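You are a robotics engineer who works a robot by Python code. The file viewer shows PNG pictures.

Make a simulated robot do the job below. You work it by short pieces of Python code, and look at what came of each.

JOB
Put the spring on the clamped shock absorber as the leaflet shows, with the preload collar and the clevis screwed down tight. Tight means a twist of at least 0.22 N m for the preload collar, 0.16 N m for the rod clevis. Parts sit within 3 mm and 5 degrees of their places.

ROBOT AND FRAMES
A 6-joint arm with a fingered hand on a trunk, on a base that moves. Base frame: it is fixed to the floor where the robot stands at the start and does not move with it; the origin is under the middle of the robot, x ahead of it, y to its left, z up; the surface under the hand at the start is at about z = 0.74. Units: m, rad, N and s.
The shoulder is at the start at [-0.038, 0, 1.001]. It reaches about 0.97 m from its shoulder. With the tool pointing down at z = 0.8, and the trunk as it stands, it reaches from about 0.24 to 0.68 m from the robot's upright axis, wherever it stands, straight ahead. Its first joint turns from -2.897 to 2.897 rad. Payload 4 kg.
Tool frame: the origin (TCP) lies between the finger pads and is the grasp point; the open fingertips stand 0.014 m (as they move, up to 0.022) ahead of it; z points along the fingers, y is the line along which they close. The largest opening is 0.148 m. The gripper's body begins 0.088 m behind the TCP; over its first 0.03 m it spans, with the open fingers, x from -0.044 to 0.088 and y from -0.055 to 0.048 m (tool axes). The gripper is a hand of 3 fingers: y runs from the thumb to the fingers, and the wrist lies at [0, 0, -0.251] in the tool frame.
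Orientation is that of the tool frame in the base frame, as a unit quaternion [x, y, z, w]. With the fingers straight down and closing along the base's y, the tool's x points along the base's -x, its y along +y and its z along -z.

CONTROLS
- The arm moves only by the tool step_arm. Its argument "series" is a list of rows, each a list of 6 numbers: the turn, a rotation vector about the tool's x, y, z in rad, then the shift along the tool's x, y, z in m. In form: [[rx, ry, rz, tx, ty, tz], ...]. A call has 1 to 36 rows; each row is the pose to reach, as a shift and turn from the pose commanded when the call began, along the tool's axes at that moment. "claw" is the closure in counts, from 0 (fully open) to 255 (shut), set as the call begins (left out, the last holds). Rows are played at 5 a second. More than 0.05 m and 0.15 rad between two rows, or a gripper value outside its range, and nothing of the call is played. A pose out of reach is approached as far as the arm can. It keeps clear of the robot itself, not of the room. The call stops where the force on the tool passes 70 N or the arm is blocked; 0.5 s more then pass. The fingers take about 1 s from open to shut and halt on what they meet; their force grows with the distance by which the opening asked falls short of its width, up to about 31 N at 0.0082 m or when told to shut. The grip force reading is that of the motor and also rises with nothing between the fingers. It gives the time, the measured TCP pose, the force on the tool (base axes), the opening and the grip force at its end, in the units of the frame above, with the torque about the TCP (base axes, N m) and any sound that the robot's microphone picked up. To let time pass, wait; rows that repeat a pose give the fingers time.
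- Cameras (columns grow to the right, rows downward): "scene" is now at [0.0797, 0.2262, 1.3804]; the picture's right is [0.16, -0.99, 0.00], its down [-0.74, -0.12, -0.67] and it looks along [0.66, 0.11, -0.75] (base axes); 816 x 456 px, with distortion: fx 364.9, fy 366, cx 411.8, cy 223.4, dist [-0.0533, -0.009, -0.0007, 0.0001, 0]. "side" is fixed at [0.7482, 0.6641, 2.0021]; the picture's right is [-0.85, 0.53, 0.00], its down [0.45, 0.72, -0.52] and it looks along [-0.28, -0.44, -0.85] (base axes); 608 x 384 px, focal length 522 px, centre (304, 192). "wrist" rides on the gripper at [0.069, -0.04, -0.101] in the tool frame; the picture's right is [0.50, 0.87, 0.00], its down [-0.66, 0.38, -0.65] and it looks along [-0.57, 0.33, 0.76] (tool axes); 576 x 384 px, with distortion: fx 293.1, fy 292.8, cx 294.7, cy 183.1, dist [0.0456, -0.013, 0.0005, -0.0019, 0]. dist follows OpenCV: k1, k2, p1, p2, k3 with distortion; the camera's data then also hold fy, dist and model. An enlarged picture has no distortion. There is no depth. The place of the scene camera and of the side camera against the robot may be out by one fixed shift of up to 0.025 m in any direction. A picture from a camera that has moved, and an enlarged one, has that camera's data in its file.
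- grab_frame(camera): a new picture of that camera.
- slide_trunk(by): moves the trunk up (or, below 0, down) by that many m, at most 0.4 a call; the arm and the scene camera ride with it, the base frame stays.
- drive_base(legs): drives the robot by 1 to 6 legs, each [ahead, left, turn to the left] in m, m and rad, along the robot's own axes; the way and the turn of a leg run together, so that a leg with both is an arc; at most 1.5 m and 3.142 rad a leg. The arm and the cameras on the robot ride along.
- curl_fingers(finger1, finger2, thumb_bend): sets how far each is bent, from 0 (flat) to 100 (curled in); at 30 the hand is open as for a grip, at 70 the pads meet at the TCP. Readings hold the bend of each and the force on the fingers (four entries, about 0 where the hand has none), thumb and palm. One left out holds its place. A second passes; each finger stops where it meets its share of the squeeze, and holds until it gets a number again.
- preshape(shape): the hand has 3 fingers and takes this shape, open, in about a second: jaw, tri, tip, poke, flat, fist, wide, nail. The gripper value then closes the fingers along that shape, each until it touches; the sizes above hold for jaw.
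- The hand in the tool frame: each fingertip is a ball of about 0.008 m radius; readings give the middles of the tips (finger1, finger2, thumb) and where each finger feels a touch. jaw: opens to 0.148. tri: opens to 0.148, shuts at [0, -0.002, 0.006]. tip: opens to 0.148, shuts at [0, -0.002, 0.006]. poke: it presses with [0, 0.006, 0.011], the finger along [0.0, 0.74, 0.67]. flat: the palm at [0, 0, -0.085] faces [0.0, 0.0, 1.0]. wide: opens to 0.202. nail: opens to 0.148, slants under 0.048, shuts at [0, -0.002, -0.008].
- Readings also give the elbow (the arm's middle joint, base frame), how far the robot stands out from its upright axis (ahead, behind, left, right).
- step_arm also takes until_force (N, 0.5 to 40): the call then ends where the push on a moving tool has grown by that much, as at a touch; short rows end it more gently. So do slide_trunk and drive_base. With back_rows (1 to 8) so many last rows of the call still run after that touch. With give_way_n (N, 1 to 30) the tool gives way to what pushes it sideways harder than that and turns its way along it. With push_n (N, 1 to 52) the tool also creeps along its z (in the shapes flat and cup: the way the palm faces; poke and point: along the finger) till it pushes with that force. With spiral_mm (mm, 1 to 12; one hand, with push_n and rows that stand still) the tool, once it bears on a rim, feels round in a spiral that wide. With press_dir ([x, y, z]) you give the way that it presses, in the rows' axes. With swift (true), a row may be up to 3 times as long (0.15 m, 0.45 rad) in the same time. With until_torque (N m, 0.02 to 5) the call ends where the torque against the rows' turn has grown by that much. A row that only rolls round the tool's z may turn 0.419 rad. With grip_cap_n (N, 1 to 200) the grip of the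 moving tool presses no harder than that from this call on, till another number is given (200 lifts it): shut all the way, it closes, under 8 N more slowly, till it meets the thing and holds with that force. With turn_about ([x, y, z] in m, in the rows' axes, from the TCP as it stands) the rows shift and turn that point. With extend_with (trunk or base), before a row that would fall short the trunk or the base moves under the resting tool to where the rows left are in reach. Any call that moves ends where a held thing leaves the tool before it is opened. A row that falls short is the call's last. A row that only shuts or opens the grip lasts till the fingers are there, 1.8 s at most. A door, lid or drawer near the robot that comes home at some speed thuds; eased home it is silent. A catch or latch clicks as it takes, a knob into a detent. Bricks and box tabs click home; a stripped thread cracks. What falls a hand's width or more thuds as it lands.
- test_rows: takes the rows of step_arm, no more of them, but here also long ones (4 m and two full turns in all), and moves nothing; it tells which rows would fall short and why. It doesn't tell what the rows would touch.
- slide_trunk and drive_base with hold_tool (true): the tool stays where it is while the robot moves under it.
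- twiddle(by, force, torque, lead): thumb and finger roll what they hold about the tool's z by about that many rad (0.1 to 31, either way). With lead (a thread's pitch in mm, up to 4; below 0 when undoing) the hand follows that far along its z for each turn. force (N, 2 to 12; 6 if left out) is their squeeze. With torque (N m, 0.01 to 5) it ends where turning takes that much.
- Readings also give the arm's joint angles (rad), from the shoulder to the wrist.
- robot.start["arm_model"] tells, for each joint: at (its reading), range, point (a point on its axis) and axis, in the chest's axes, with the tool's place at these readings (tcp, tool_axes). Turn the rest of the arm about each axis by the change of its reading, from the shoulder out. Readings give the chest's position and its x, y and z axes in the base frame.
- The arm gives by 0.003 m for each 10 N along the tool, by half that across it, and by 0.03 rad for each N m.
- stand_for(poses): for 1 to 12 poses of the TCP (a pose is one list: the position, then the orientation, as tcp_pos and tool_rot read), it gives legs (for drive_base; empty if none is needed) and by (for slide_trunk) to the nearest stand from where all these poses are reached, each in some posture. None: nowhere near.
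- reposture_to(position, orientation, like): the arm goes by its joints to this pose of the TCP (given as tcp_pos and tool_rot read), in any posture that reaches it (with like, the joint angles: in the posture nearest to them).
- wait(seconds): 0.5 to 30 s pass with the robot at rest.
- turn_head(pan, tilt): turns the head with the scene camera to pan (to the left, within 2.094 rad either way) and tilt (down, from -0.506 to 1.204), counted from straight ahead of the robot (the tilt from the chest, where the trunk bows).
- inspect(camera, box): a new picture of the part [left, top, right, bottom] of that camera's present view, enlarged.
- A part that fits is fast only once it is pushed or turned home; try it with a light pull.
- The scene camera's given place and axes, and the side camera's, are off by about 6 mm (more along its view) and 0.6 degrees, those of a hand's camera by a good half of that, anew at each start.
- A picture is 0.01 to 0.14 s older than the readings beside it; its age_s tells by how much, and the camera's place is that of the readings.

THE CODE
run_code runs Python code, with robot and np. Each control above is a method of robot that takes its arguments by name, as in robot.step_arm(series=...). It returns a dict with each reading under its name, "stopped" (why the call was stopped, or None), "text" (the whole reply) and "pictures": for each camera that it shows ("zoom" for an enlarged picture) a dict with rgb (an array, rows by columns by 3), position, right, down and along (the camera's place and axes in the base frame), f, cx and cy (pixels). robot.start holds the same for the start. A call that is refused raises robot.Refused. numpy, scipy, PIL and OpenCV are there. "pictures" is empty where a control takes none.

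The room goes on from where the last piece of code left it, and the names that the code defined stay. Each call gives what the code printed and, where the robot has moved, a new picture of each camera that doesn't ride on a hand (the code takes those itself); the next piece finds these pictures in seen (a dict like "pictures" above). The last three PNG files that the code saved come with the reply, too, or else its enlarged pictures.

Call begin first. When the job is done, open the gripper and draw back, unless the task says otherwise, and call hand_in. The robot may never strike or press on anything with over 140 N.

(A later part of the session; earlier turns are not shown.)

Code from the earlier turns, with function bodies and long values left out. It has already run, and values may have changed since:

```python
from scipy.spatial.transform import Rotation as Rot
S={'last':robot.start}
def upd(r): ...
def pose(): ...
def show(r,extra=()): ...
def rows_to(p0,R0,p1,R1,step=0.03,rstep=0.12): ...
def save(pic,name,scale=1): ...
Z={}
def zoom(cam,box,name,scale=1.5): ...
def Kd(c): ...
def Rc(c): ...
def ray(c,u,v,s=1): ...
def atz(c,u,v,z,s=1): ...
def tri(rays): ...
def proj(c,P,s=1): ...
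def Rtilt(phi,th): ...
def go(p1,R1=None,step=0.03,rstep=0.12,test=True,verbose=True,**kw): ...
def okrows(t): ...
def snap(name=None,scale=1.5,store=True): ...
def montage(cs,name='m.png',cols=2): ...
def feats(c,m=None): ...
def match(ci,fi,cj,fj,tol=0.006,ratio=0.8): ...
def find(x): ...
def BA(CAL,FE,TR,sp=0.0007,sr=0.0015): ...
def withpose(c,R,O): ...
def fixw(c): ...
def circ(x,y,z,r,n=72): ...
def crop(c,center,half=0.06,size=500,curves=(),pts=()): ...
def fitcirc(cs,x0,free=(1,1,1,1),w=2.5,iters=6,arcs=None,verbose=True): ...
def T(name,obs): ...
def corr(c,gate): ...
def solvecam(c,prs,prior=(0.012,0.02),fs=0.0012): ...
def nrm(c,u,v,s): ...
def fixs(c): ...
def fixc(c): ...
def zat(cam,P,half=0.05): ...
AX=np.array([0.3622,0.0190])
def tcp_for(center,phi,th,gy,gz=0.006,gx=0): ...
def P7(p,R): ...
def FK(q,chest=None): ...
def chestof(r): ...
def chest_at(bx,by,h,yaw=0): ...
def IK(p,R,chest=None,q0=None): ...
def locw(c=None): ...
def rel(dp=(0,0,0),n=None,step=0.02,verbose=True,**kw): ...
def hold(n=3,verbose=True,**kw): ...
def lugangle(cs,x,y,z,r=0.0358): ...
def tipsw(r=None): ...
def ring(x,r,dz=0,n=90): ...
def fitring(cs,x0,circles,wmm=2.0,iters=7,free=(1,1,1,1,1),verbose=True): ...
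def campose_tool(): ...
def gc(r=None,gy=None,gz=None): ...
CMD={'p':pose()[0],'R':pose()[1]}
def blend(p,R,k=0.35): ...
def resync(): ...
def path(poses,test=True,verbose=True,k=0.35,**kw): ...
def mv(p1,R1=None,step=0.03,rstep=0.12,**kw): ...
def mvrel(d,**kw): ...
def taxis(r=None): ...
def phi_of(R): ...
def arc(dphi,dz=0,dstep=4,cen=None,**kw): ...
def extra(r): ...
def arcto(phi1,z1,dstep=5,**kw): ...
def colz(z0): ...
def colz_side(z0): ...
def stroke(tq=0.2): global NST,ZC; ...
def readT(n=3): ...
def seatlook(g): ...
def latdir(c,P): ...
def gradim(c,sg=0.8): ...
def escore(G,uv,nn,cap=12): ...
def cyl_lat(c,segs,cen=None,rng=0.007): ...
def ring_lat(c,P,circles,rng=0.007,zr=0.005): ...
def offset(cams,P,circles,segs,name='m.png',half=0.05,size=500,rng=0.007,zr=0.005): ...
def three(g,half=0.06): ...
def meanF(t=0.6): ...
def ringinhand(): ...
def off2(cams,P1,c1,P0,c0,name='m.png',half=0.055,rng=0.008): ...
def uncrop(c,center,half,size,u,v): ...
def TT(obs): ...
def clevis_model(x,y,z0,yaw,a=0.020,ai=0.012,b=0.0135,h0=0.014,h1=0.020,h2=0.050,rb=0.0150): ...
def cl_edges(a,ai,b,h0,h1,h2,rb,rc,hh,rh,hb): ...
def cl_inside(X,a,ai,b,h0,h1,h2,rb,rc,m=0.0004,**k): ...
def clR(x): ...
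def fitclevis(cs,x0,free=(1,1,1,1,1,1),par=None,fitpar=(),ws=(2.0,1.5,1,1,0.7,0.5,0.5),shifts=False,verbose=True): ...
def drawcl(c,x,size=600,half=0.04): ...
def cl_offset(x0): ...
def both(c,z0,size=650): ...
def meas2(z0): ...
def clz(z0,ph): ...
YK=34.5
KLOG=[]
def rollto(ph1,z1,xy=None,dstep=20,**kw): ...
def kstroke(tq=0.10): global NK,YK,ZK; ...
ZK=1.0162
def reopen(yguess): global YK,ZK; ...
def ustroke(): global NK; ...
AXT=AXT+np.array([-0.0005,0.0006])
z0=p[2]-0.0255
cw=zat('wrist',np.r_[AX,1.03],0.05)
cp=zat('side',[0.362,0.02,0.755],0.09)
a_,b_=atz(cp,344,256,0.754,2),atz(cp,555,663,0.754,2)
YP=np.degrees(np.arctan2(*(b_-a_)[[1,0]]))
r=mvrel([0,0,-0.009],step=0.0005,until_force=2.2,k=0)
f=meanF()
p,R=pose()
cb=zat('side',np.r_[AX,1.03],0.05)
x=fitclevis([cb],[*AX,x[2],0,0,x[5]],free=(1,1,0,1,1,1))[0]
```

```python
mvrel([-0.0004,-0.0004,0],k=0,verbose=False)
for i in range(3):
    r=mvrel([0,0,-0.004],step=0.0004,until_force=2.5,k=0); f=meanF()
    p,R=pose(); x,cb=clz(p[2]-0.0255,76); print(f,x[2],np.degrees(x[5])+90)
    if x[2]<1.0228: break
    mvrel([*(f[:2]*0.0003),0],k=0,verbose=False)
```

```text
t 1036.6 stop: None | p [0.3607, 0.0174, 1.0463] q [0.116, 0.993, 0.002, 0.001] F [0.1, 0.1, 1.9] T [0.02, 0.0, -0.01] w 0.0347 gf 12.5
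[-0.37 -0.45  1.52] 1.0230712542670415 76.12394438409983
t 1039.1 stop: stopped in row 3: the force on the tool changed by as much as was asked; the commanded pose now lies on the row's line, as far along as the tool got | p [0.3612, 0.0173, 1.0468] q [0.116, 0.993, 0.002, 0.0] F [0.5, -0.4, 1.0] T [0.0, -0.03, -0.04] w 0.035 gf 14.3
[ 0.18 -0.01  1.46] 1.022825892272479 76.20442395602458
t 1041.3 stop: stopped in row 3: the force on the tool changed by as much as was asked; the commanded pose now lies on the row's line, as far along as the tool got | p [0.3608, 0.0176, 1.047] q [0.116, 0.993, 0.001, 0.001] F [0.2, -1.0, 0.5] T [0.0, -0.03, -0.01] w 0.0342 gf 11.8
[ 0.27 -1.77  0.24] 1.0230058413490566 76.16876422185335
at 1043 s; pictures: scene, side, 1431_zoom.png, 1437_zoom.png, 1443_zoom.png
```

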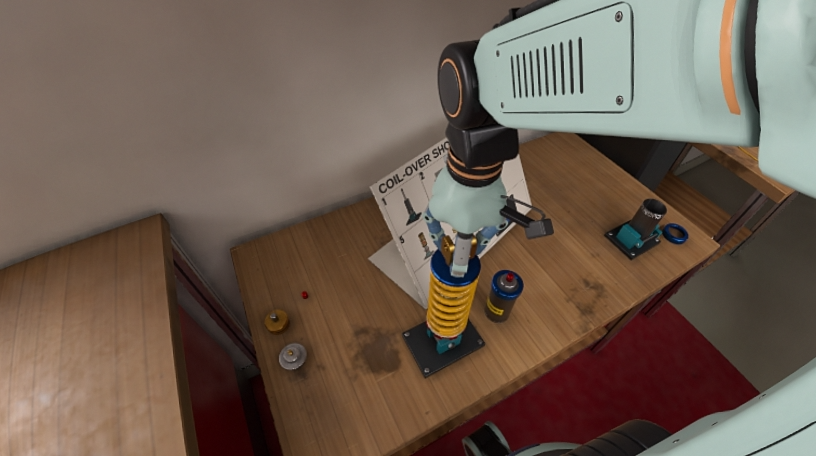

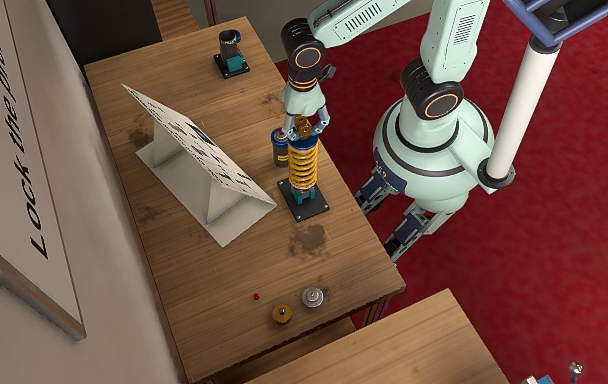

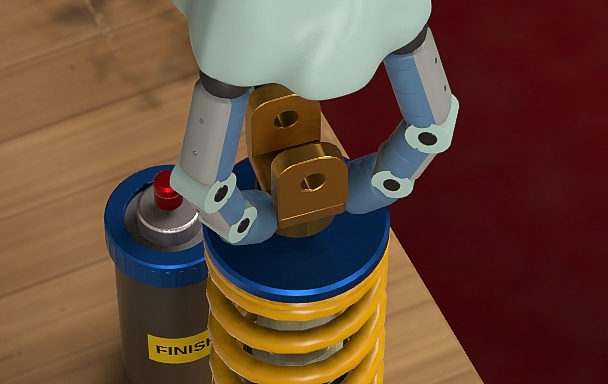

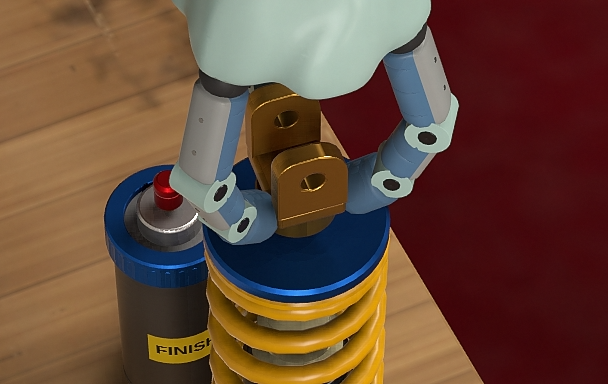

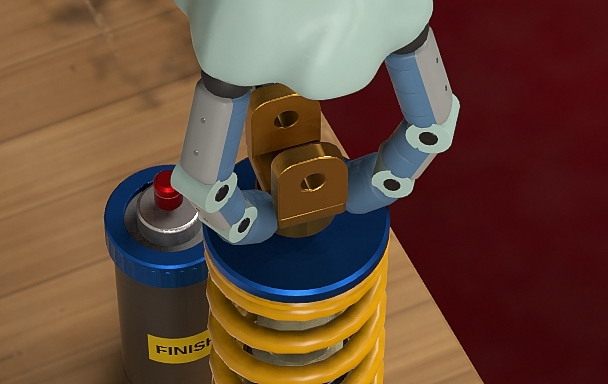

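```python
S['ph']=phi_of(CMD['R']); print(S['ph'])
for k in range(3):
    p0=CMD['p'][:2]; q=AXT+Rot.from_euler('z',-60,degrees=True).apply(np.r_[p0-AXT,0])[:2]
    r=rollto(S['ph']-60,CMD['p'][2]-(0.0006 if k==0 else 0.0002),xy=q,dstep=6,until_torque=0.12); print(round(S['ph'],1),taxis(),r['ft_force'],r['finger forces'],extra(r))
    if r['stopped']: break
ZK=1.0219; YK=78; NK=1
if not r['stopped']:
    for i in range(3):
        r=kstroke(0.09)
        if r['stopped']: break
montage([crop(k,np.r_[AX,1.035],0.04,450) for k in KLOG[-3:]],cols=3)
```

```text
76.67418430647598
16.7 0.03 [-3.0, -3.4, 2.2] [14.0, 14.8, 0.0, 0.0, 7.1, 0.0] {}
-43.3 0.066 [-3.6, 0.0, 0.7] [13.3, 14.7, 0.0, 0.0, 6.7, 0.0] {}
-103.3 0.038 [-3.1, 2.0, 1.9] [13.6, 15.6, 0.0, 0.0, 5.8, 0.0] {}
2 z 1.02214 yaw 77.7 [[0.0188, 0.01, 0.0055], [-0.0192, 0.0101, 0.0046], [0.0005, -0.0246, 0.0057]] [8.7, 7.7, 0.0, 0.1, 8.4, 0.0] [-1.0, -1.2, 0.0] | end -102.3 T 0.081 [-0.5, 3.9, 0.3] [12.7, 12.6, 0.0, 0.1, 10.2, 0.0] {}
3 z 1.02188 yaw 77.0 [[0.0197, 0.0103, 0.0043], [-0.0192, 0.0098, 0.0048], [0.0004, -0.0256, 0.0055]] [7.3, 7.0, 0.0, 0.0, 7.8, 0.0] [-0.6, -2.1, 0.4] | end -103.0 T 0.01 [-1.3, 2.2, -0.4] [12.8, 13.4, 0.1, 0.1, 9.3, 0.1] {}
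4 z 1.02085 yaw 77.2 [[0.0203, 0.0111, 0.0039], [-0.018, 0.0102, 0.004], [-0.0001, -0.0236, 0.0053]] [9.1, 10.1, 0.0, 0.0, 11.9, 0.0] [0.1, -3.8, -0.3] | end -102.8 T 0.038 [-2.1, 5.1, 2.6] [11.7, 13.7, 0.1, 0.1, 10.4, 0.1] {}
at 1083 s; pictures: scene, side, m.png
```

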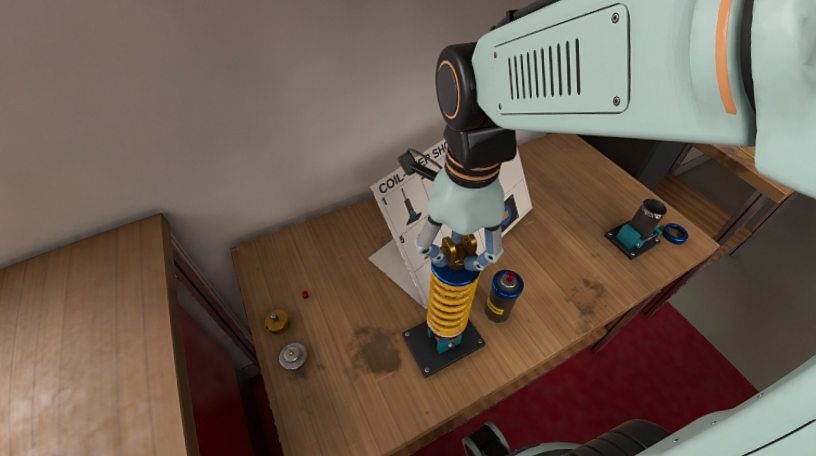

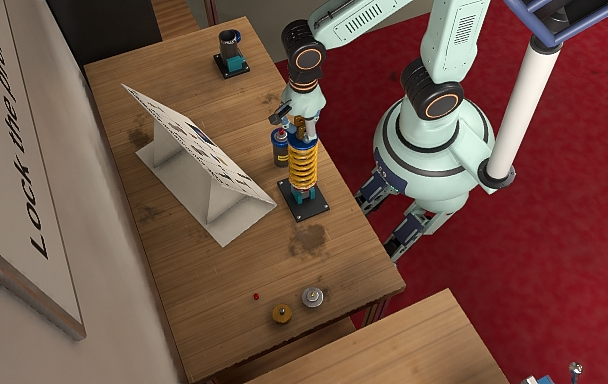

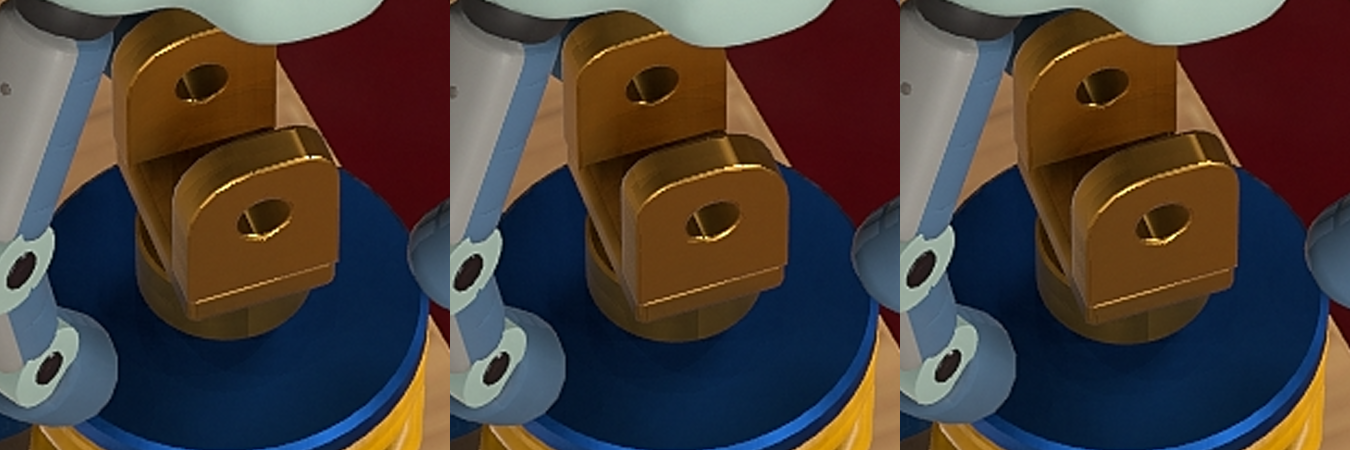

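```python
AXT=AXT+np.array([-0.0002,0.0002])
for i in range(5):
    r=kstroke(0.10)
    if r['stopped']: break
print(NK,S['ph'])
if not r['stopped'] and NK==9:
    hold(4,claw=140,verbose=False); rollto(YK,ZK+0.0245)
    x,cb=clz(ZK-0.0006,YK); ZK=x[2]; YK=np.degrees(x[5])+90; rollto(YK,ZK+0.025)
    hold(6,claw=255,grip_cap_n=18,verbose=False)
    r=rollto(YK-150,ZK+0.025-0.0005,dstep=7,until_torque=0.10); print(ZK,YK,S['ph'],readT()[:2],r['ft_force'],r['finger forces'],extra(r))
montage([crop(k,np.r_[AX,1.035],0.04,450) for k in KLOG[-2:]+[zat('side',np.r_[AX,1.03],0.05)]],cols=3)
```

```text
5 z 1.02049 yaw 77.6 [[0.0205, 0.0099, 0.0039], [-0.0193, 0.0097, 0.0046], [-0.0008, -0.0251, 0.0048]] [6.9, 6.7, 0.1, 0.0, 7.0, 0.0] [0.3, -0.9, -0.1] | end -102.4 T -0.031 [-1.0, 2.5, 0.2] [12.2, 13.3, 0.1, 0.0, 9.9, 0.0] {}
6 z 1.01962 yaw 78.7 [[0.0208, 0.0112, 0.005], [-0.0184, 0.0099, 0.0045], [0.0005, -0.0247, 0.0062]] [6.8, 6.7, 0.0, 0.0, 8.2, 0.0] [-1.3, -1.6, 0.2] | end -101.3 T 0.031 [-1.0, 1.1, 3.0] [12.6, 12.6, 0.0, 0.1, 9.6, 0.0] {}
7 z 1.01922 yaw 80.3 [[0.0196, 0.0111, 0.0052], [-0.0189, 0.0104, 0.0056], [0.0001, -0.0254, 0.0057]] [7.4, 7.2, 0.1, 0.0, 7.0, 0.0] [-0.2, -0.7, 0.4] | end -99.7 T 0.017 [-0.5, 3.4, -0.3] [12.8, 12.6, 0.0, 0.0, 10.0, 0.0] {}
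8 z 1.01845 yaw 80.7 [[0.0197, 0.0114, 0.0054], [-0.0194, 0.0107, 0.0041], [-0.0002, -0.0241, 0.0046]] [10.1, 8.9, 0.0, 0.0, 11.1, 0.1] [-2.0, -3.1, -0.8] | end -99.3 T 0.063 [-0.5, 3.9, 0.5] [11.6, 11.4, 0.0, 0.0, 10.4, 0.1] {}
9 z 1.01796 yaw 81.8 [[0.0214, 0.012, 0.0053], [-0.0186, 0.0094, 0.0052], [0.0005, -0.0249, 0.0052]] [7.1, 6.6, 0.0, 0.0, 8.1, 0.0] [-0.8, -1.5, 0.3] | end -98.2 T 0.028 [-1.1, 2.5, -0.3] [11.6, 12.3, 0.0, 0.0, 11.0, 0.1] {}
9 -98.24927049493402
1.017059836016324 82.30858488877584 -67.69141511122416 (np.float64(0.027), [np.float64(0.037), np.float64(-0.004), np.float64(0.047)]) [-3.8, 2.2, 0.1] [16.4, 17.7, 0.0, 0.1, 13.2, 0.0] {}
at 1154 s; pictures: scene, side, m.png
```

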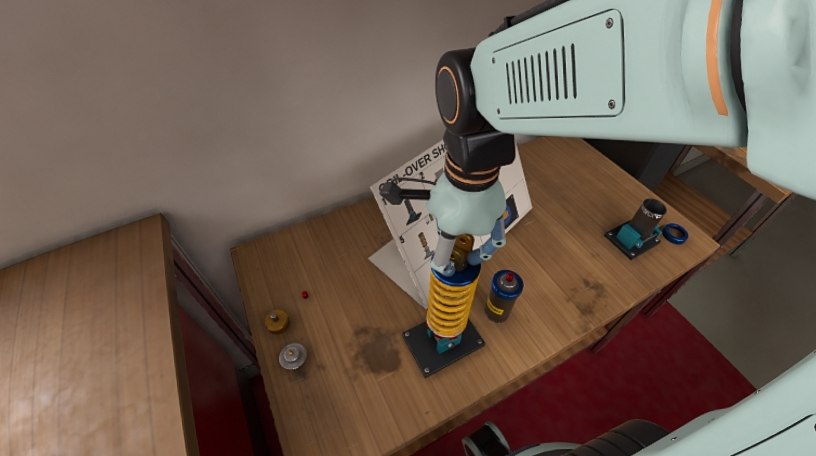

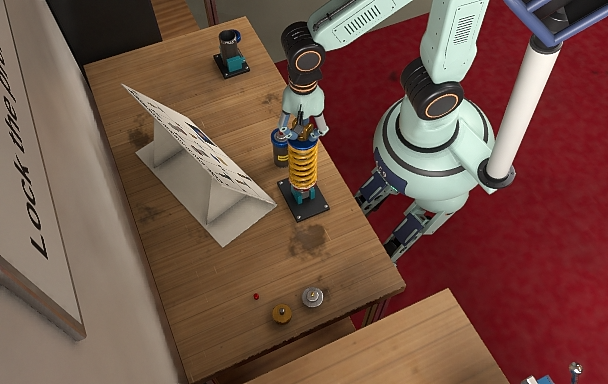

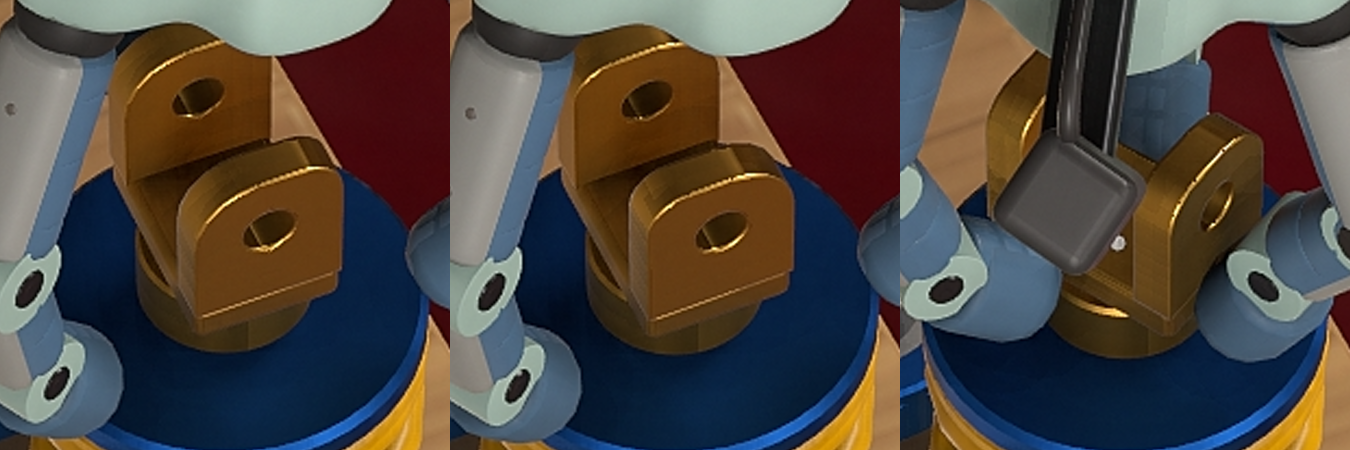

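```python
hold(3,claw=255,grip_cap_n=22,verbose=False)
f=meanF(); xy=CMD['p'][:2]+np.clip(f[:2]*0.00025,-0.001,0.001); zk=CMD['p'][2]
T_=0; yk=S['ph']+1
for i in range(22):
    st=4 if (T_<0.15 and yk>-88) else 1.5
    r=rollto(S['ph']-st,zk,xy=xy,dstep=1); ex=extra(r)
    T_,ts,r=readT(); x,cb=clz(1.0164,yk-st+0.5); yk=np.degrees(x[5])+90
    print('cmd',round(S['ph'],1),'clevis yaw %.1f z %.4f'%(yk,x[2]),'T',T_,np.array(ts),r['mean force'],r['finger forces'],ex)
    if T_>0.31 or (T_>0.23 and yk<YP-180+0.7): break
montage([drawcl(cb,x)],cols=1)
```

```text
cmd -71.7 clevis yaw -71.3 z 1.0164 T 0.011 [-0.003  0.018  0.019] [-0.91, 1.29, 0.34] [17.6, 17.1, 0.1, 0.0, 7.3, 0.1] {}
cmd -75.7 clevis yaw -75.2 z 1.0163 T 0.025 [0.009 0.038 0.029] [-2.82, 2.84, 0.05] [21.5, 22.1, 0.1, 0.0, 12.3, 0.1] {}
cmd -79.7 clevis yaw -78.7 z 1.0166 T 0.059 [0.046 0.046 0.084] [-0.78, 3.71, 0.05] [22.6, 21.9, 0.0, 0.1, 11.7, 0.0] {}
cmd -83.7 clevis yaw -81.9 z 1.0164 T 0.103 [0.093 0.073 0.142] [0.55, 3.36, 0.4] [23.9, 21.3, 0.0, 0.0, 11.0, 0.0] {}
cmd -87.7 clevis yaw -84.8 z 1.0169 T 0.143 [0.133 0.153 0.143] [0.51, 3.36, 0.03] [23.8, 21.1, 0.0, 0.1, 11.4, 0.1] {}
cmd -91.7 clevis yaw -88.1 z 1.0170 T 0.201 [0.211 0.181 0.211] [-1.11, 3.79, -0.2] [22.9, 20.7, 0.0, 0.0, 12.2, 0.1] {}
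cmd -93.2 clevis yaw -89.1 z 1.0168 T 0.198 [0.202 0.211 0.181] [-1.14, 3.99, 0.07] [22.8, 20.4, 0.0, 0.0, 12.3, 0.0] {}
cmd -94.7 clevis yaw -90.3 z 1.0169 T 0.206 [0.209 0.189 0.219] [0.23, 2.89, -0.08] [23.2, 19.8, 0.0, 0.1, 11.9, 0.1] {}
cmd -96.2 clevis yaw -91.5 z 1.0169 T 0.229 [0.199 0.219 0.27 ] [0.33, 2.6, 0.03] [23.0, 19.6, 0.0, 0.0, 11.9, 0.1] {}
cmd -97.7 clevis yaw -93.1 z 1.0171 T 0.246 [0.249 0.24  0.249] [0.62, 2.59, -0.36] [22.9, 19.5, 0.1, 0.0, 12.0, 0.0] {}
cmd -99.2 clevis yaw -94.0 z 1.0171 T 0.235 [0.259 0.239 0.208] [1.37, 3.34, -0.18] [22.8, 19.1, 0.0, 0.0, 13.7, 0.0] {}
cmd -100.7 clevis yaw -95.6 z 1.0171 T 0.268 [0.277 0.228 0.298] [1.87, 4.3, 0.13] [23.1, 18.7, 0.0, 0.0, 14.1, 0.0] {}
cmd -102.2 clevis yaw -96.8 z 1.0171 T 0.279 [0.269 0.289 0.279] [1.24, 2.77, 0.25] [22.8, 18.9, 0.0, 0.0, 13.1, 0.0] {}
at 1189 s; pictures: scene, side, m.png
```

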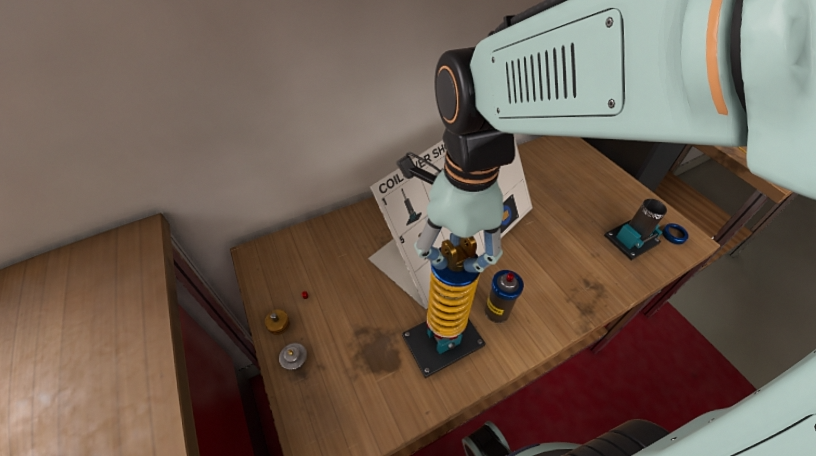

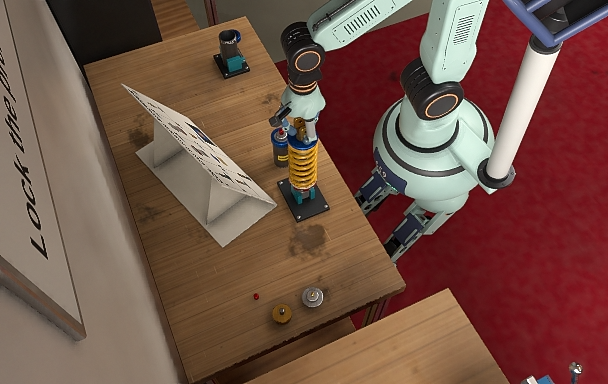

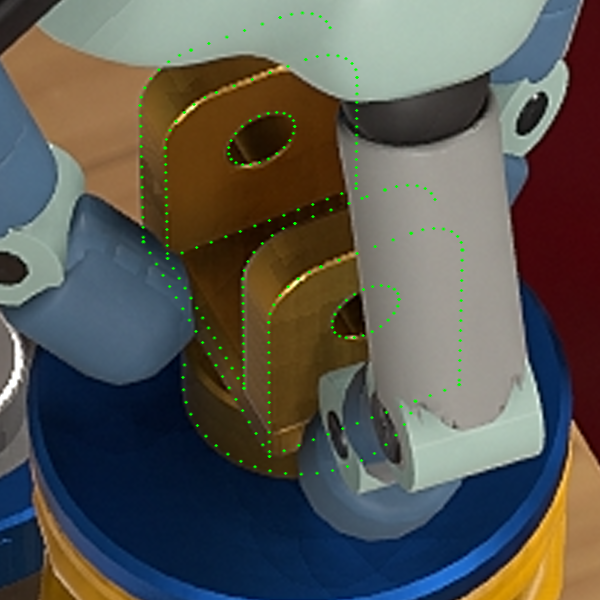

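```python
r=hold(5,claw=130)
print(pose())
r=mvrel([0,0,0.10],step=0.012)
print(pose())
print(meanF())
```

```text
t 1190.6 stop: None | p [0.3616, 0.0203, 1.0418] q [0.994, -0.106, -0.001, -0.004] F [0.0, 0.2, -0.5] T [0.02, -0.02, -0.03] w 0.0729 gf 0.1
   bend [50.0, 50.0, 50.0]
   fingertips [[0.039, 0.0221, 0.0055], [-0.0382, 0.0224, 0.0062], [0.0003, -0.0441, 0.0061]]
   finger forces [0.1, 0.1, 0.0, 0.1, 0.0, 0.0]
(array([0.3616, 0.0203, 1.0418]), Rotation.from_matrix(array([[ 0.9775, -0.2109, -0.0011],
                            [-0.2109, -0.9775,  0.0082],
                            [-0.0028, -0.0077, -1.    ]])))
t 1192.8 stop: None | p [0.3611, 0.0198, 1.1418] q [0.994, -0.106, 0.0, -0.004] F [-1.2, 1.0, -0.3] T [0.02, -0.01, -0.02] w 0.0729 gf 0.1
(array([0.3611, 0.0198, 1.1418]), Rotation.from_matrix(array([[ 0.9775, -0.2109,  0.0008],
                            [-0.2109, -0.9775,  0.008 ],
                            [-0.0008, -0.008 , -1.    ]])))
[-0.08 -0.32 -0.19]
at 1193 s; pictures: scene, side
```

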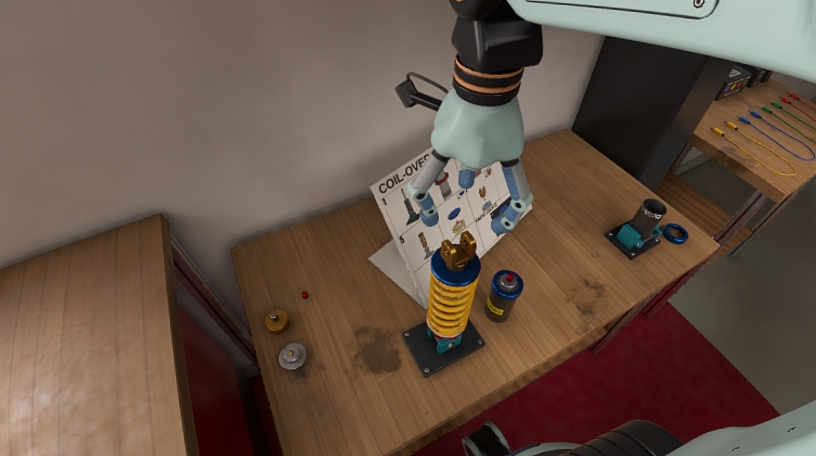

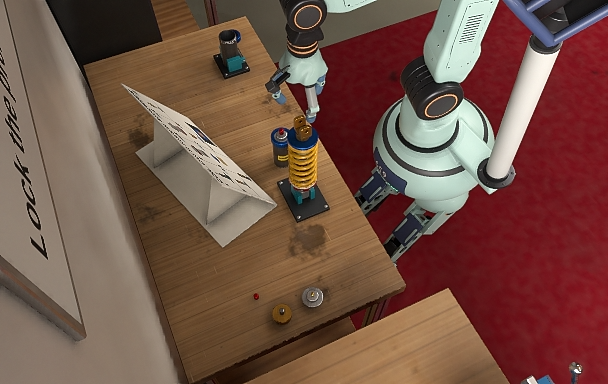

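```python
import inspect as _i
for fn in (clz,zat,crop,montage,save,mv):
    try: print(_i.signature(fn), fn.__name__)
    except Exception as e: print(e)
w=robot.grab_frame(camera='wrist')['pictures']['wrist']
from PIL import Image
Image.fromarray(w['rgb']).resize((1152,768),Image.LANCZOS).save('w_top.png')
r=mv([0.36,-0.17,1.17],pose()[1])
r=hold(5,claw=0)
print(pose()[0])
```

```text
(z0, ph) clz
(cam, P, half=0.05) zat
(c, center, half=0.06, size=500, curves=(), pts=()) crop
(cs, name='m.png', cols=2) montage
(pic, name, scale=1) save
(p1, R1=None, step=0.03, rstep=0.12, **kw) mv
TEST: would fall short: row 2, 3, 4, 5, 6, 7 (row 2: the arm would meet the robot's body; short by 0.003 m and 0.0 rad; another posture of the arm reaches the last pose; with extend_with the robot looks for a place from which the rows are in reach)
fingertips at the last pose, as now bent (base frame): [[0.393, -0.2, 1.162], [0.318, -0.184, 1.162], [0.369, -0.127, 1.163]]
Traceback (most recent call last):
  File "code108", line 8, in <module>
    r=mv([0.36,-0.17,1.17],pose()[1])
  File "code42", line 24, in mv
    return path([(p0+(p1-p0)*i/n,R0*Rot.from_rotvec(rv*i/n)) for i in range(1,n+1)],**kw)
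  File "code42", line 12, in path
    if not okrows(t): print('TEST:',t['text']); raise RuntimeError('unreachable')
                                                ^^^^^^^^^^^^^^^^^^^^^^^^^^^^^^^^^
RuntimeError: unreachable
at 1193 s; pictures: scene, side, w_top.png
```

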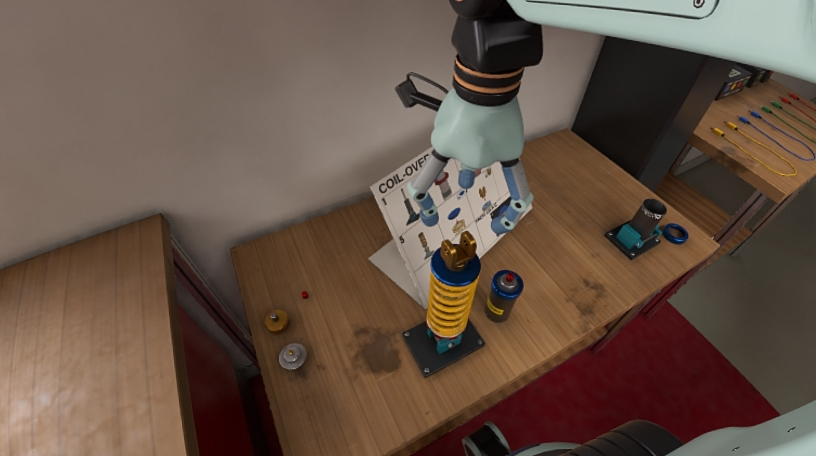

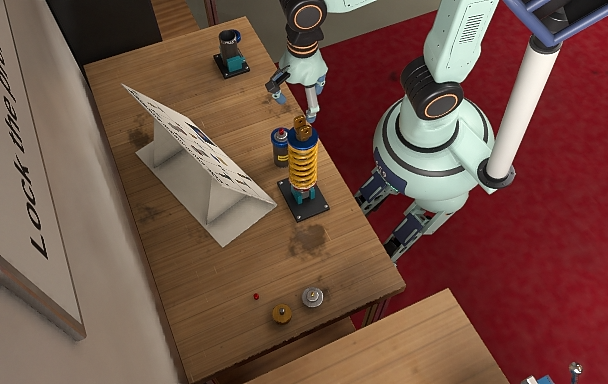

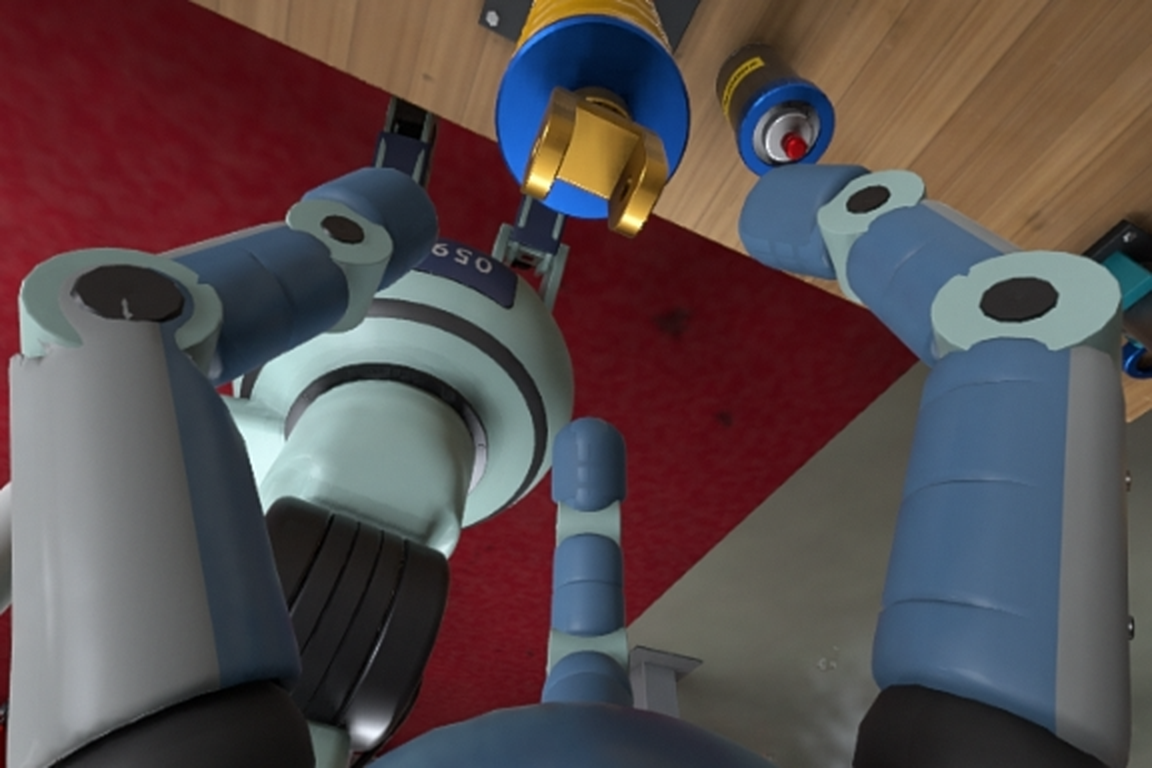

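```python
from scipy.spatial.transform import Rotation as Rot
p0,R0=pose()
def tst(p1):
    d=R0.inv().apply(np.array(p1)-p0)
    n=int(np.ceil(np.linalg.norm(d)/0.03))
    rows=[[0,0,0,*(d*i/n)] for i in range(1,n+1)]
    t=robot.test_rows(series=[[float(x) for x in r] for r in rows])
    print(p1,t['text'][:260].replace('\n',' | '))
for p in ([0.36,-0.17,1.14],[0.42,-0.17,1.14],[0.42,-0.2,1.12],[0.40,0.2,1.14],[0.36,0.22,1.14]): tst(p)
```

```text
[0.36, -0.17, 1.14] would fall short: row 3, 4, 5, 6, 7 (row 3: the arm would meet the robot's body; short by 0.03 m and 0.0 rad; another posture of the arm reaches the last pose; with extend_with the robot looks for a place from which the rows are in reach) | fingertips at the las
[0.42, -0.17, 1.14] every row is in reach | fingertips at the last pose, as now bent (base frame): [[0.454, -0.201, 1.134], [0.378, -0.184, 1.134], [0.43, -0.128, 1.134]]
[0.42, -0.2, 1.12] every row is in reach | fingertips at the last pose, as now bent (base frame): [[0.454, -0.231, 1.114], [0.379, -0.214, 1.114], [0.43, -0.158, 1.114]]
[0.4, 0.2, 1.14] every row is in reach | fingertips at the last pose, as now bent (base frame): [[0.434, 0.169, 1.133], [0.359, 0.186, 1.133], [0.41, 0.242, 1.133]]
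[0.36, 0.22, 1.14] every row is in reach | fingertips at the last pose, as now bent (base frame): [[0.394, 0.189, 1.133], [0.319, 0.206, 1.132], [0.37, 0.262, 1.133]]
at 1193 s; pictures: scene, side
```

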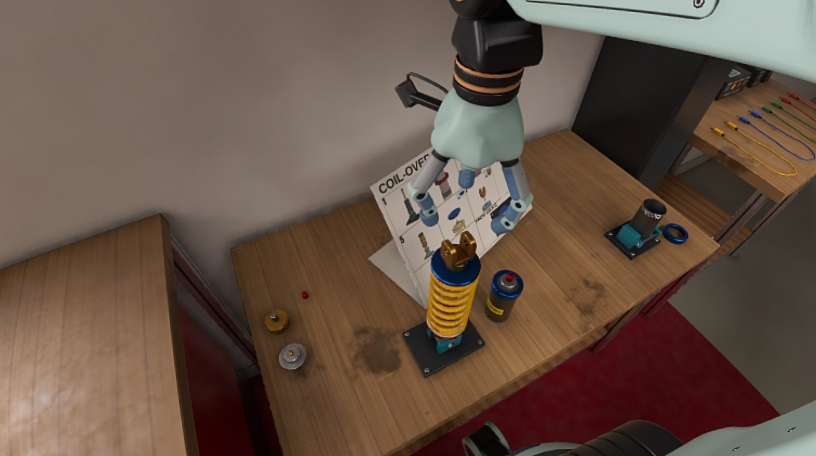

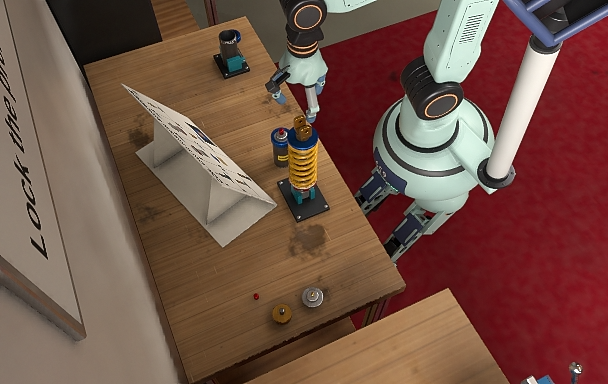

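```python
r=mv([0.43,-0.2,1.14],pose()[1])
r=hold(5,claw=0)
a=zat('scene',[0.3622,0.019,0.93],0.17)
b=zat('side',[0.3622,0.019,0.93],0.17)
print(type(a))
z=robot.inspect(camera='scene',box=[360,120,550,310])['pictures']['zoom']
Image.fromarray(z['rgb']).save('leaf.png')
Image.fromarray(a['rgb']).save('a.png'); Image.fromarray(b['rgb']).save('b.png')
```

```text
t 1195.5 stop: None | p [0.4305, -0.1999, 1.1383] q [0.994, -0.106, -0.001, -0.004] F [-0.2, 0.4, -0.1] T [0.02, 0.02, 0.01] w 0.0729 gf 0.1
t 1197.4 stop: None | p [0.4305, -0.1994, 1.1384] q [0.994, -0.106, -0.001, -0.004] F [-0.3, 0.2, 0.5] T [0.0, -0.02, 0.03] w 0.1476 gf 0.1
   bend [30.0, 30.0, 30.0]
   fingertips [[0.0713, 0.0408, 0.006], [-0.0707, 0.0404, 0.006], [-0.0003, -0.0824, 0.0063]]
   finger forces [0.0, 0.0, 0.0, 0.1, 0.0, 0.0]
<class 'dict'>
at 1197 s; pictures: scene, side, leaf.png, a.png, b.png
```

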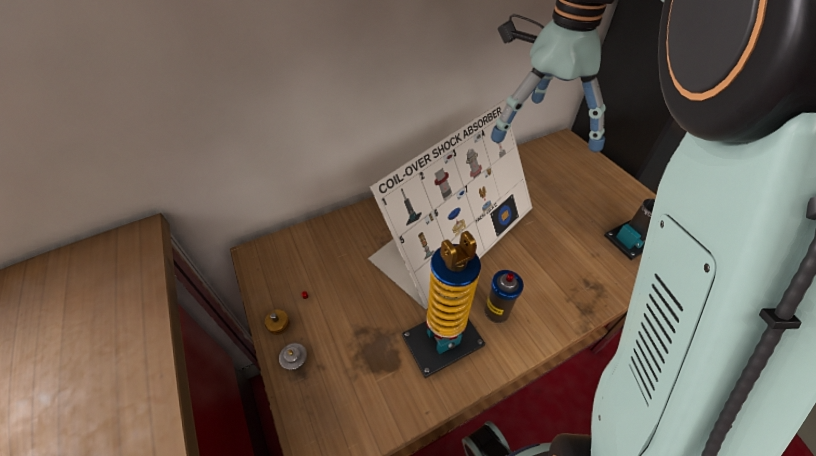

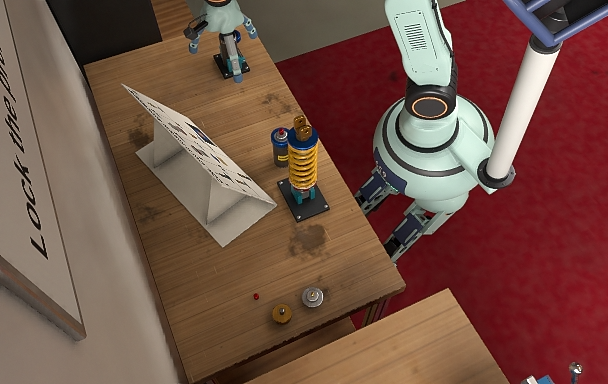

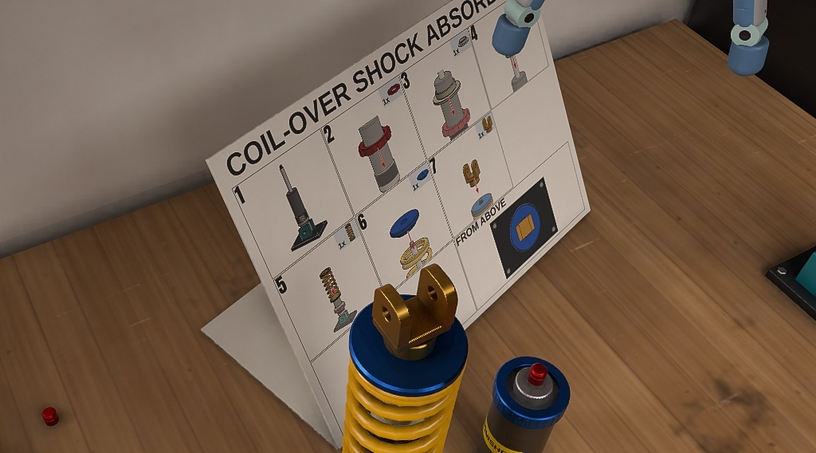

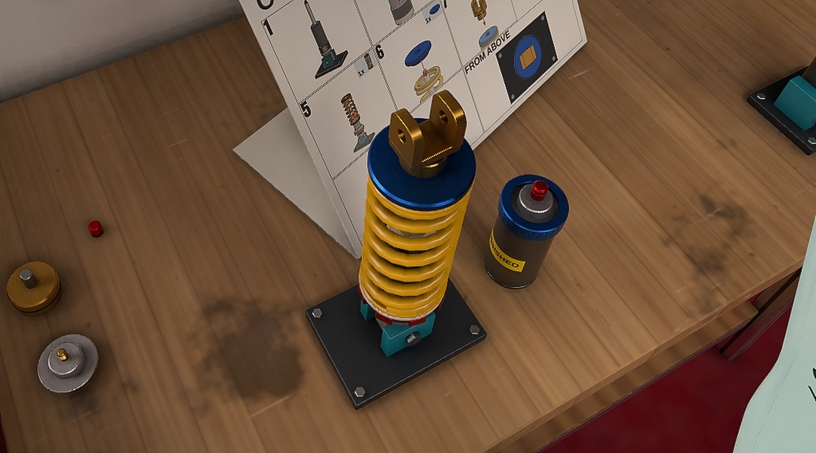

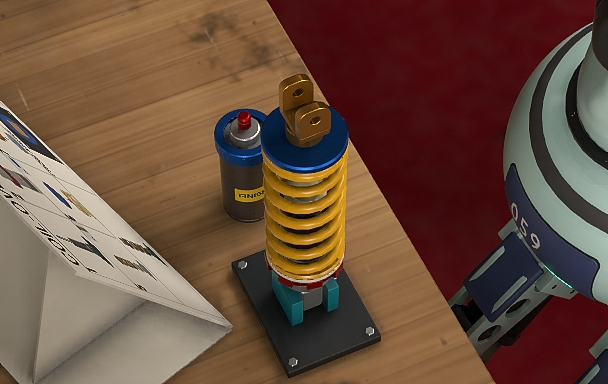

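```python
robot.wait(seconds=3)
try:
    clz(1.0165,83)
except Exception as e: print('clz',e)
s0=robot.start['pictures']['side']['rgb']; s1=robot.grab_frame(camera='side')['pictures']['side']['rgb']
im=np.hstack([s0[:,60:420],s1[:,60:420]])
Image.fromarray(im).resize((im.shape[1]*2,im.shape[0]*2),Image.LANCZOS).save('cmp.png')
```

```text
at 1200 s; pictures: scene, side, cmp.png
```

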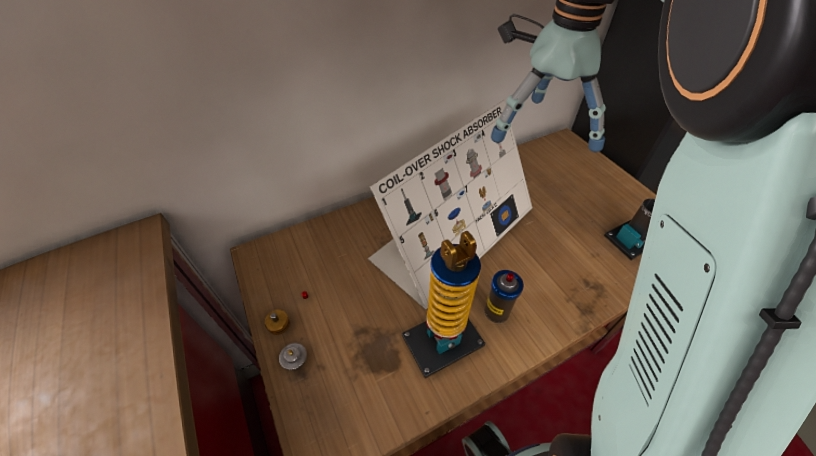

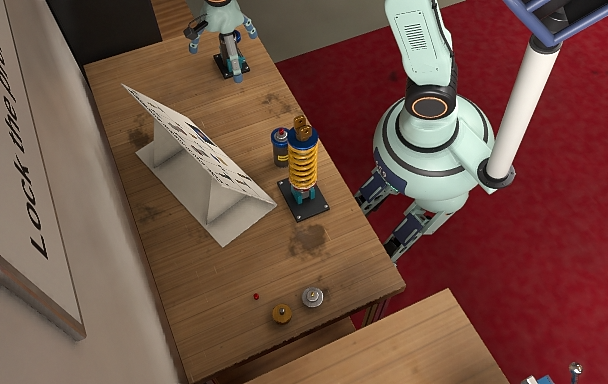

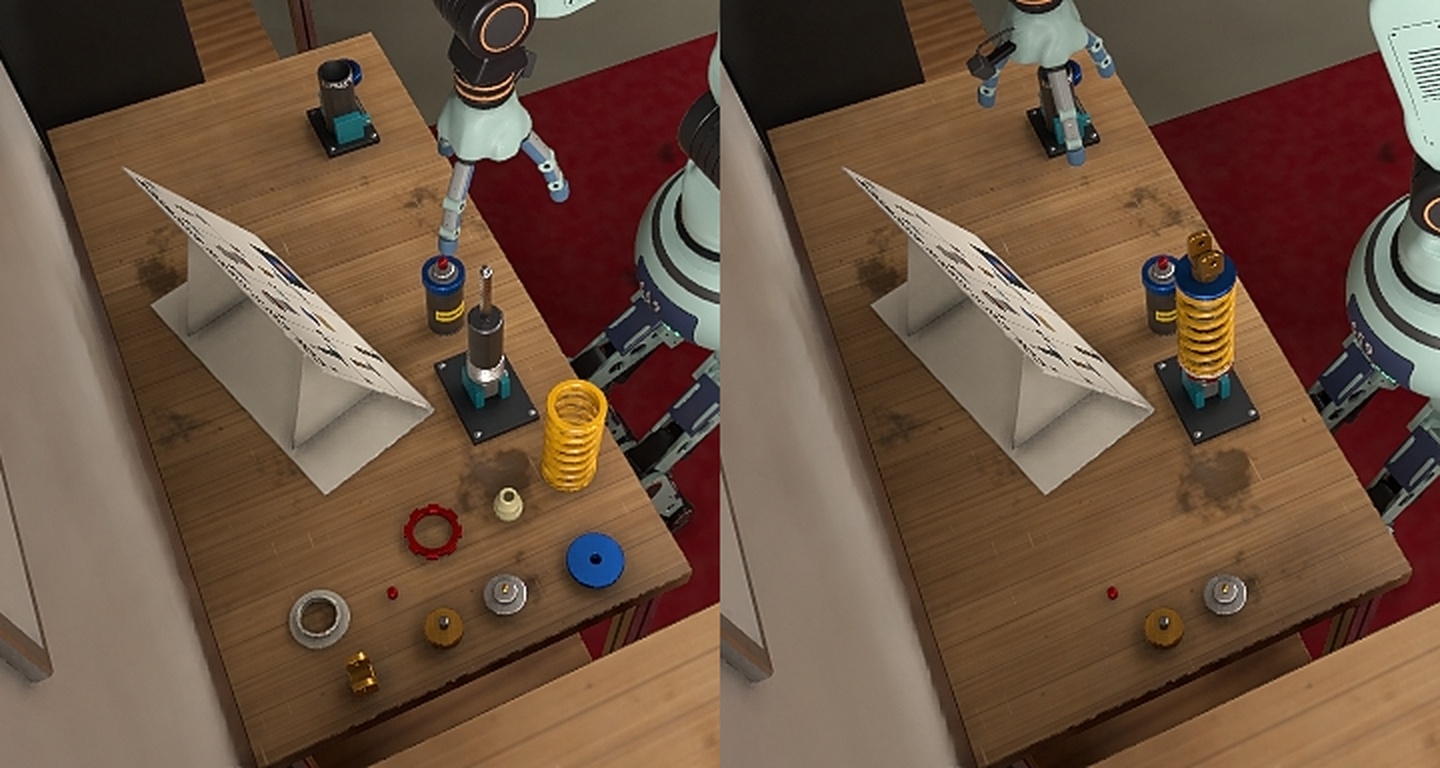

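```python
o=clz(1.0165,83)
print(type(o), [type(x) for x in o] if isinstance(o,(list,tuple)) else '')
try:
    montage(o if isinstance(o,list) else list(o),'cl.png')
except Exception as e: print('m',e)
cs=[]
for cam in ('scene','side'):
    for P in ([0.3622,0.019,1.03],[0.3622,0.019,0.84]):
        c=zat(cam,P,0.06)
        cs.append(crop(c,P,0.055,500))
montage(cs,'fin.png')
```

```text
<class 'tuple'> [<class 'numpy.ndarray'>, <class 'dict'>]
m all the input arrays must have same number of dimensions, but the array at index 0 has 1 dimension(s) and the array at index 1 has 3 dimension(s)
at 1200 s; pictures: fin.png
```

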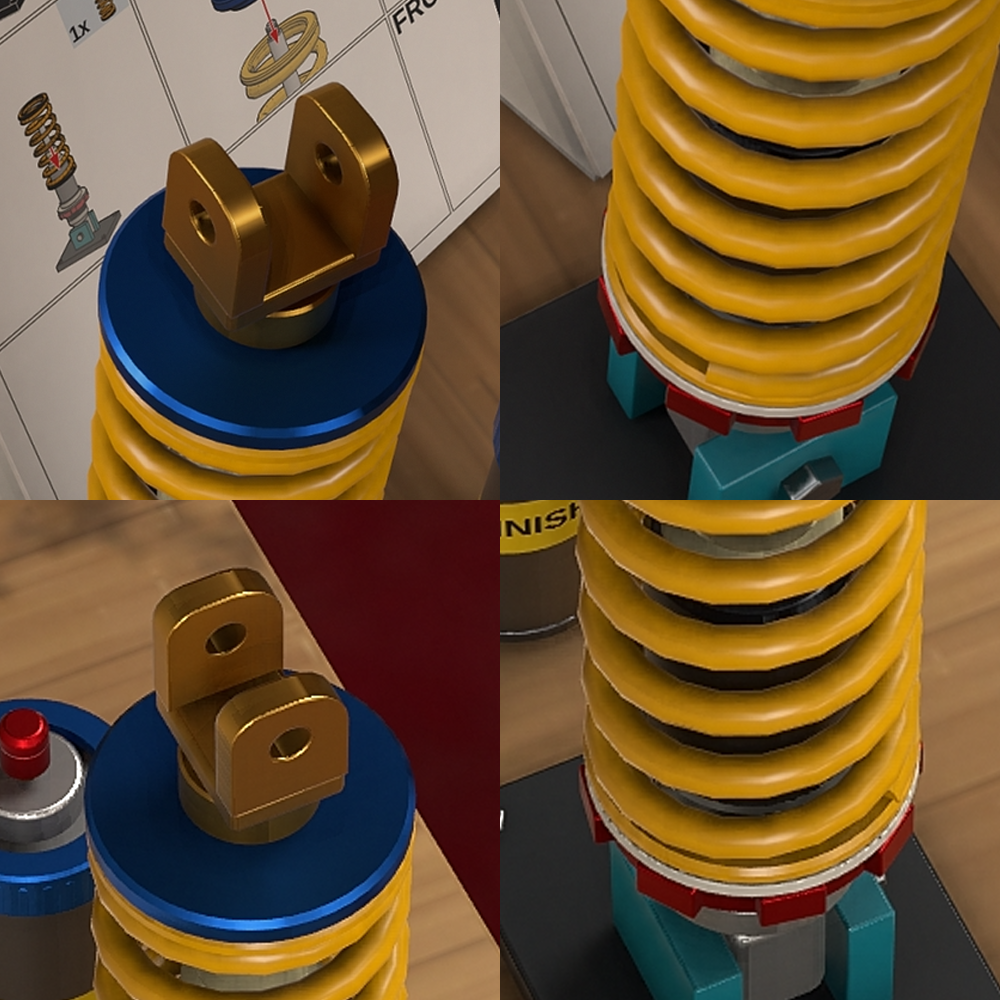

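```python
import cv2
z=robot.inspect(camera='scene',box=[360,90,550,330])['pictures']['zoom']
Image.fromarray(z['rgb']).save('l1.png')
z2=robot.inspect(camera='scene',box=[470,185,540,245])['pictures']['zoom']
Image.fromarray(z2['rgb']).save('l2.png')
print(o[0])
```

```text
[ 0.3622  0.019   1.0167  0.      0.     -0.1142]
at 1200 s; pictures: l1.png, l2.png
```

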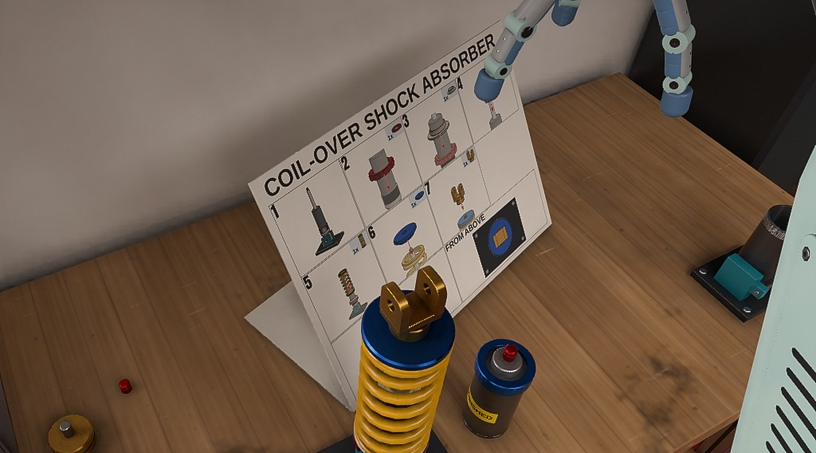

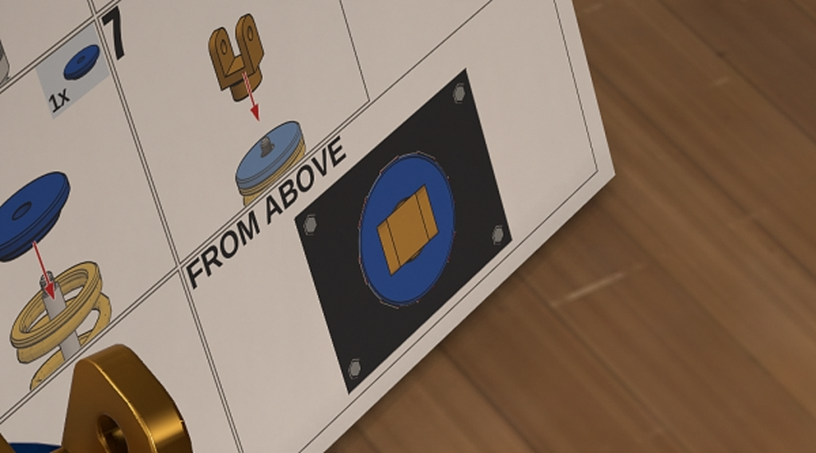

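Request:
hand_in()

```text
Handed in.
```

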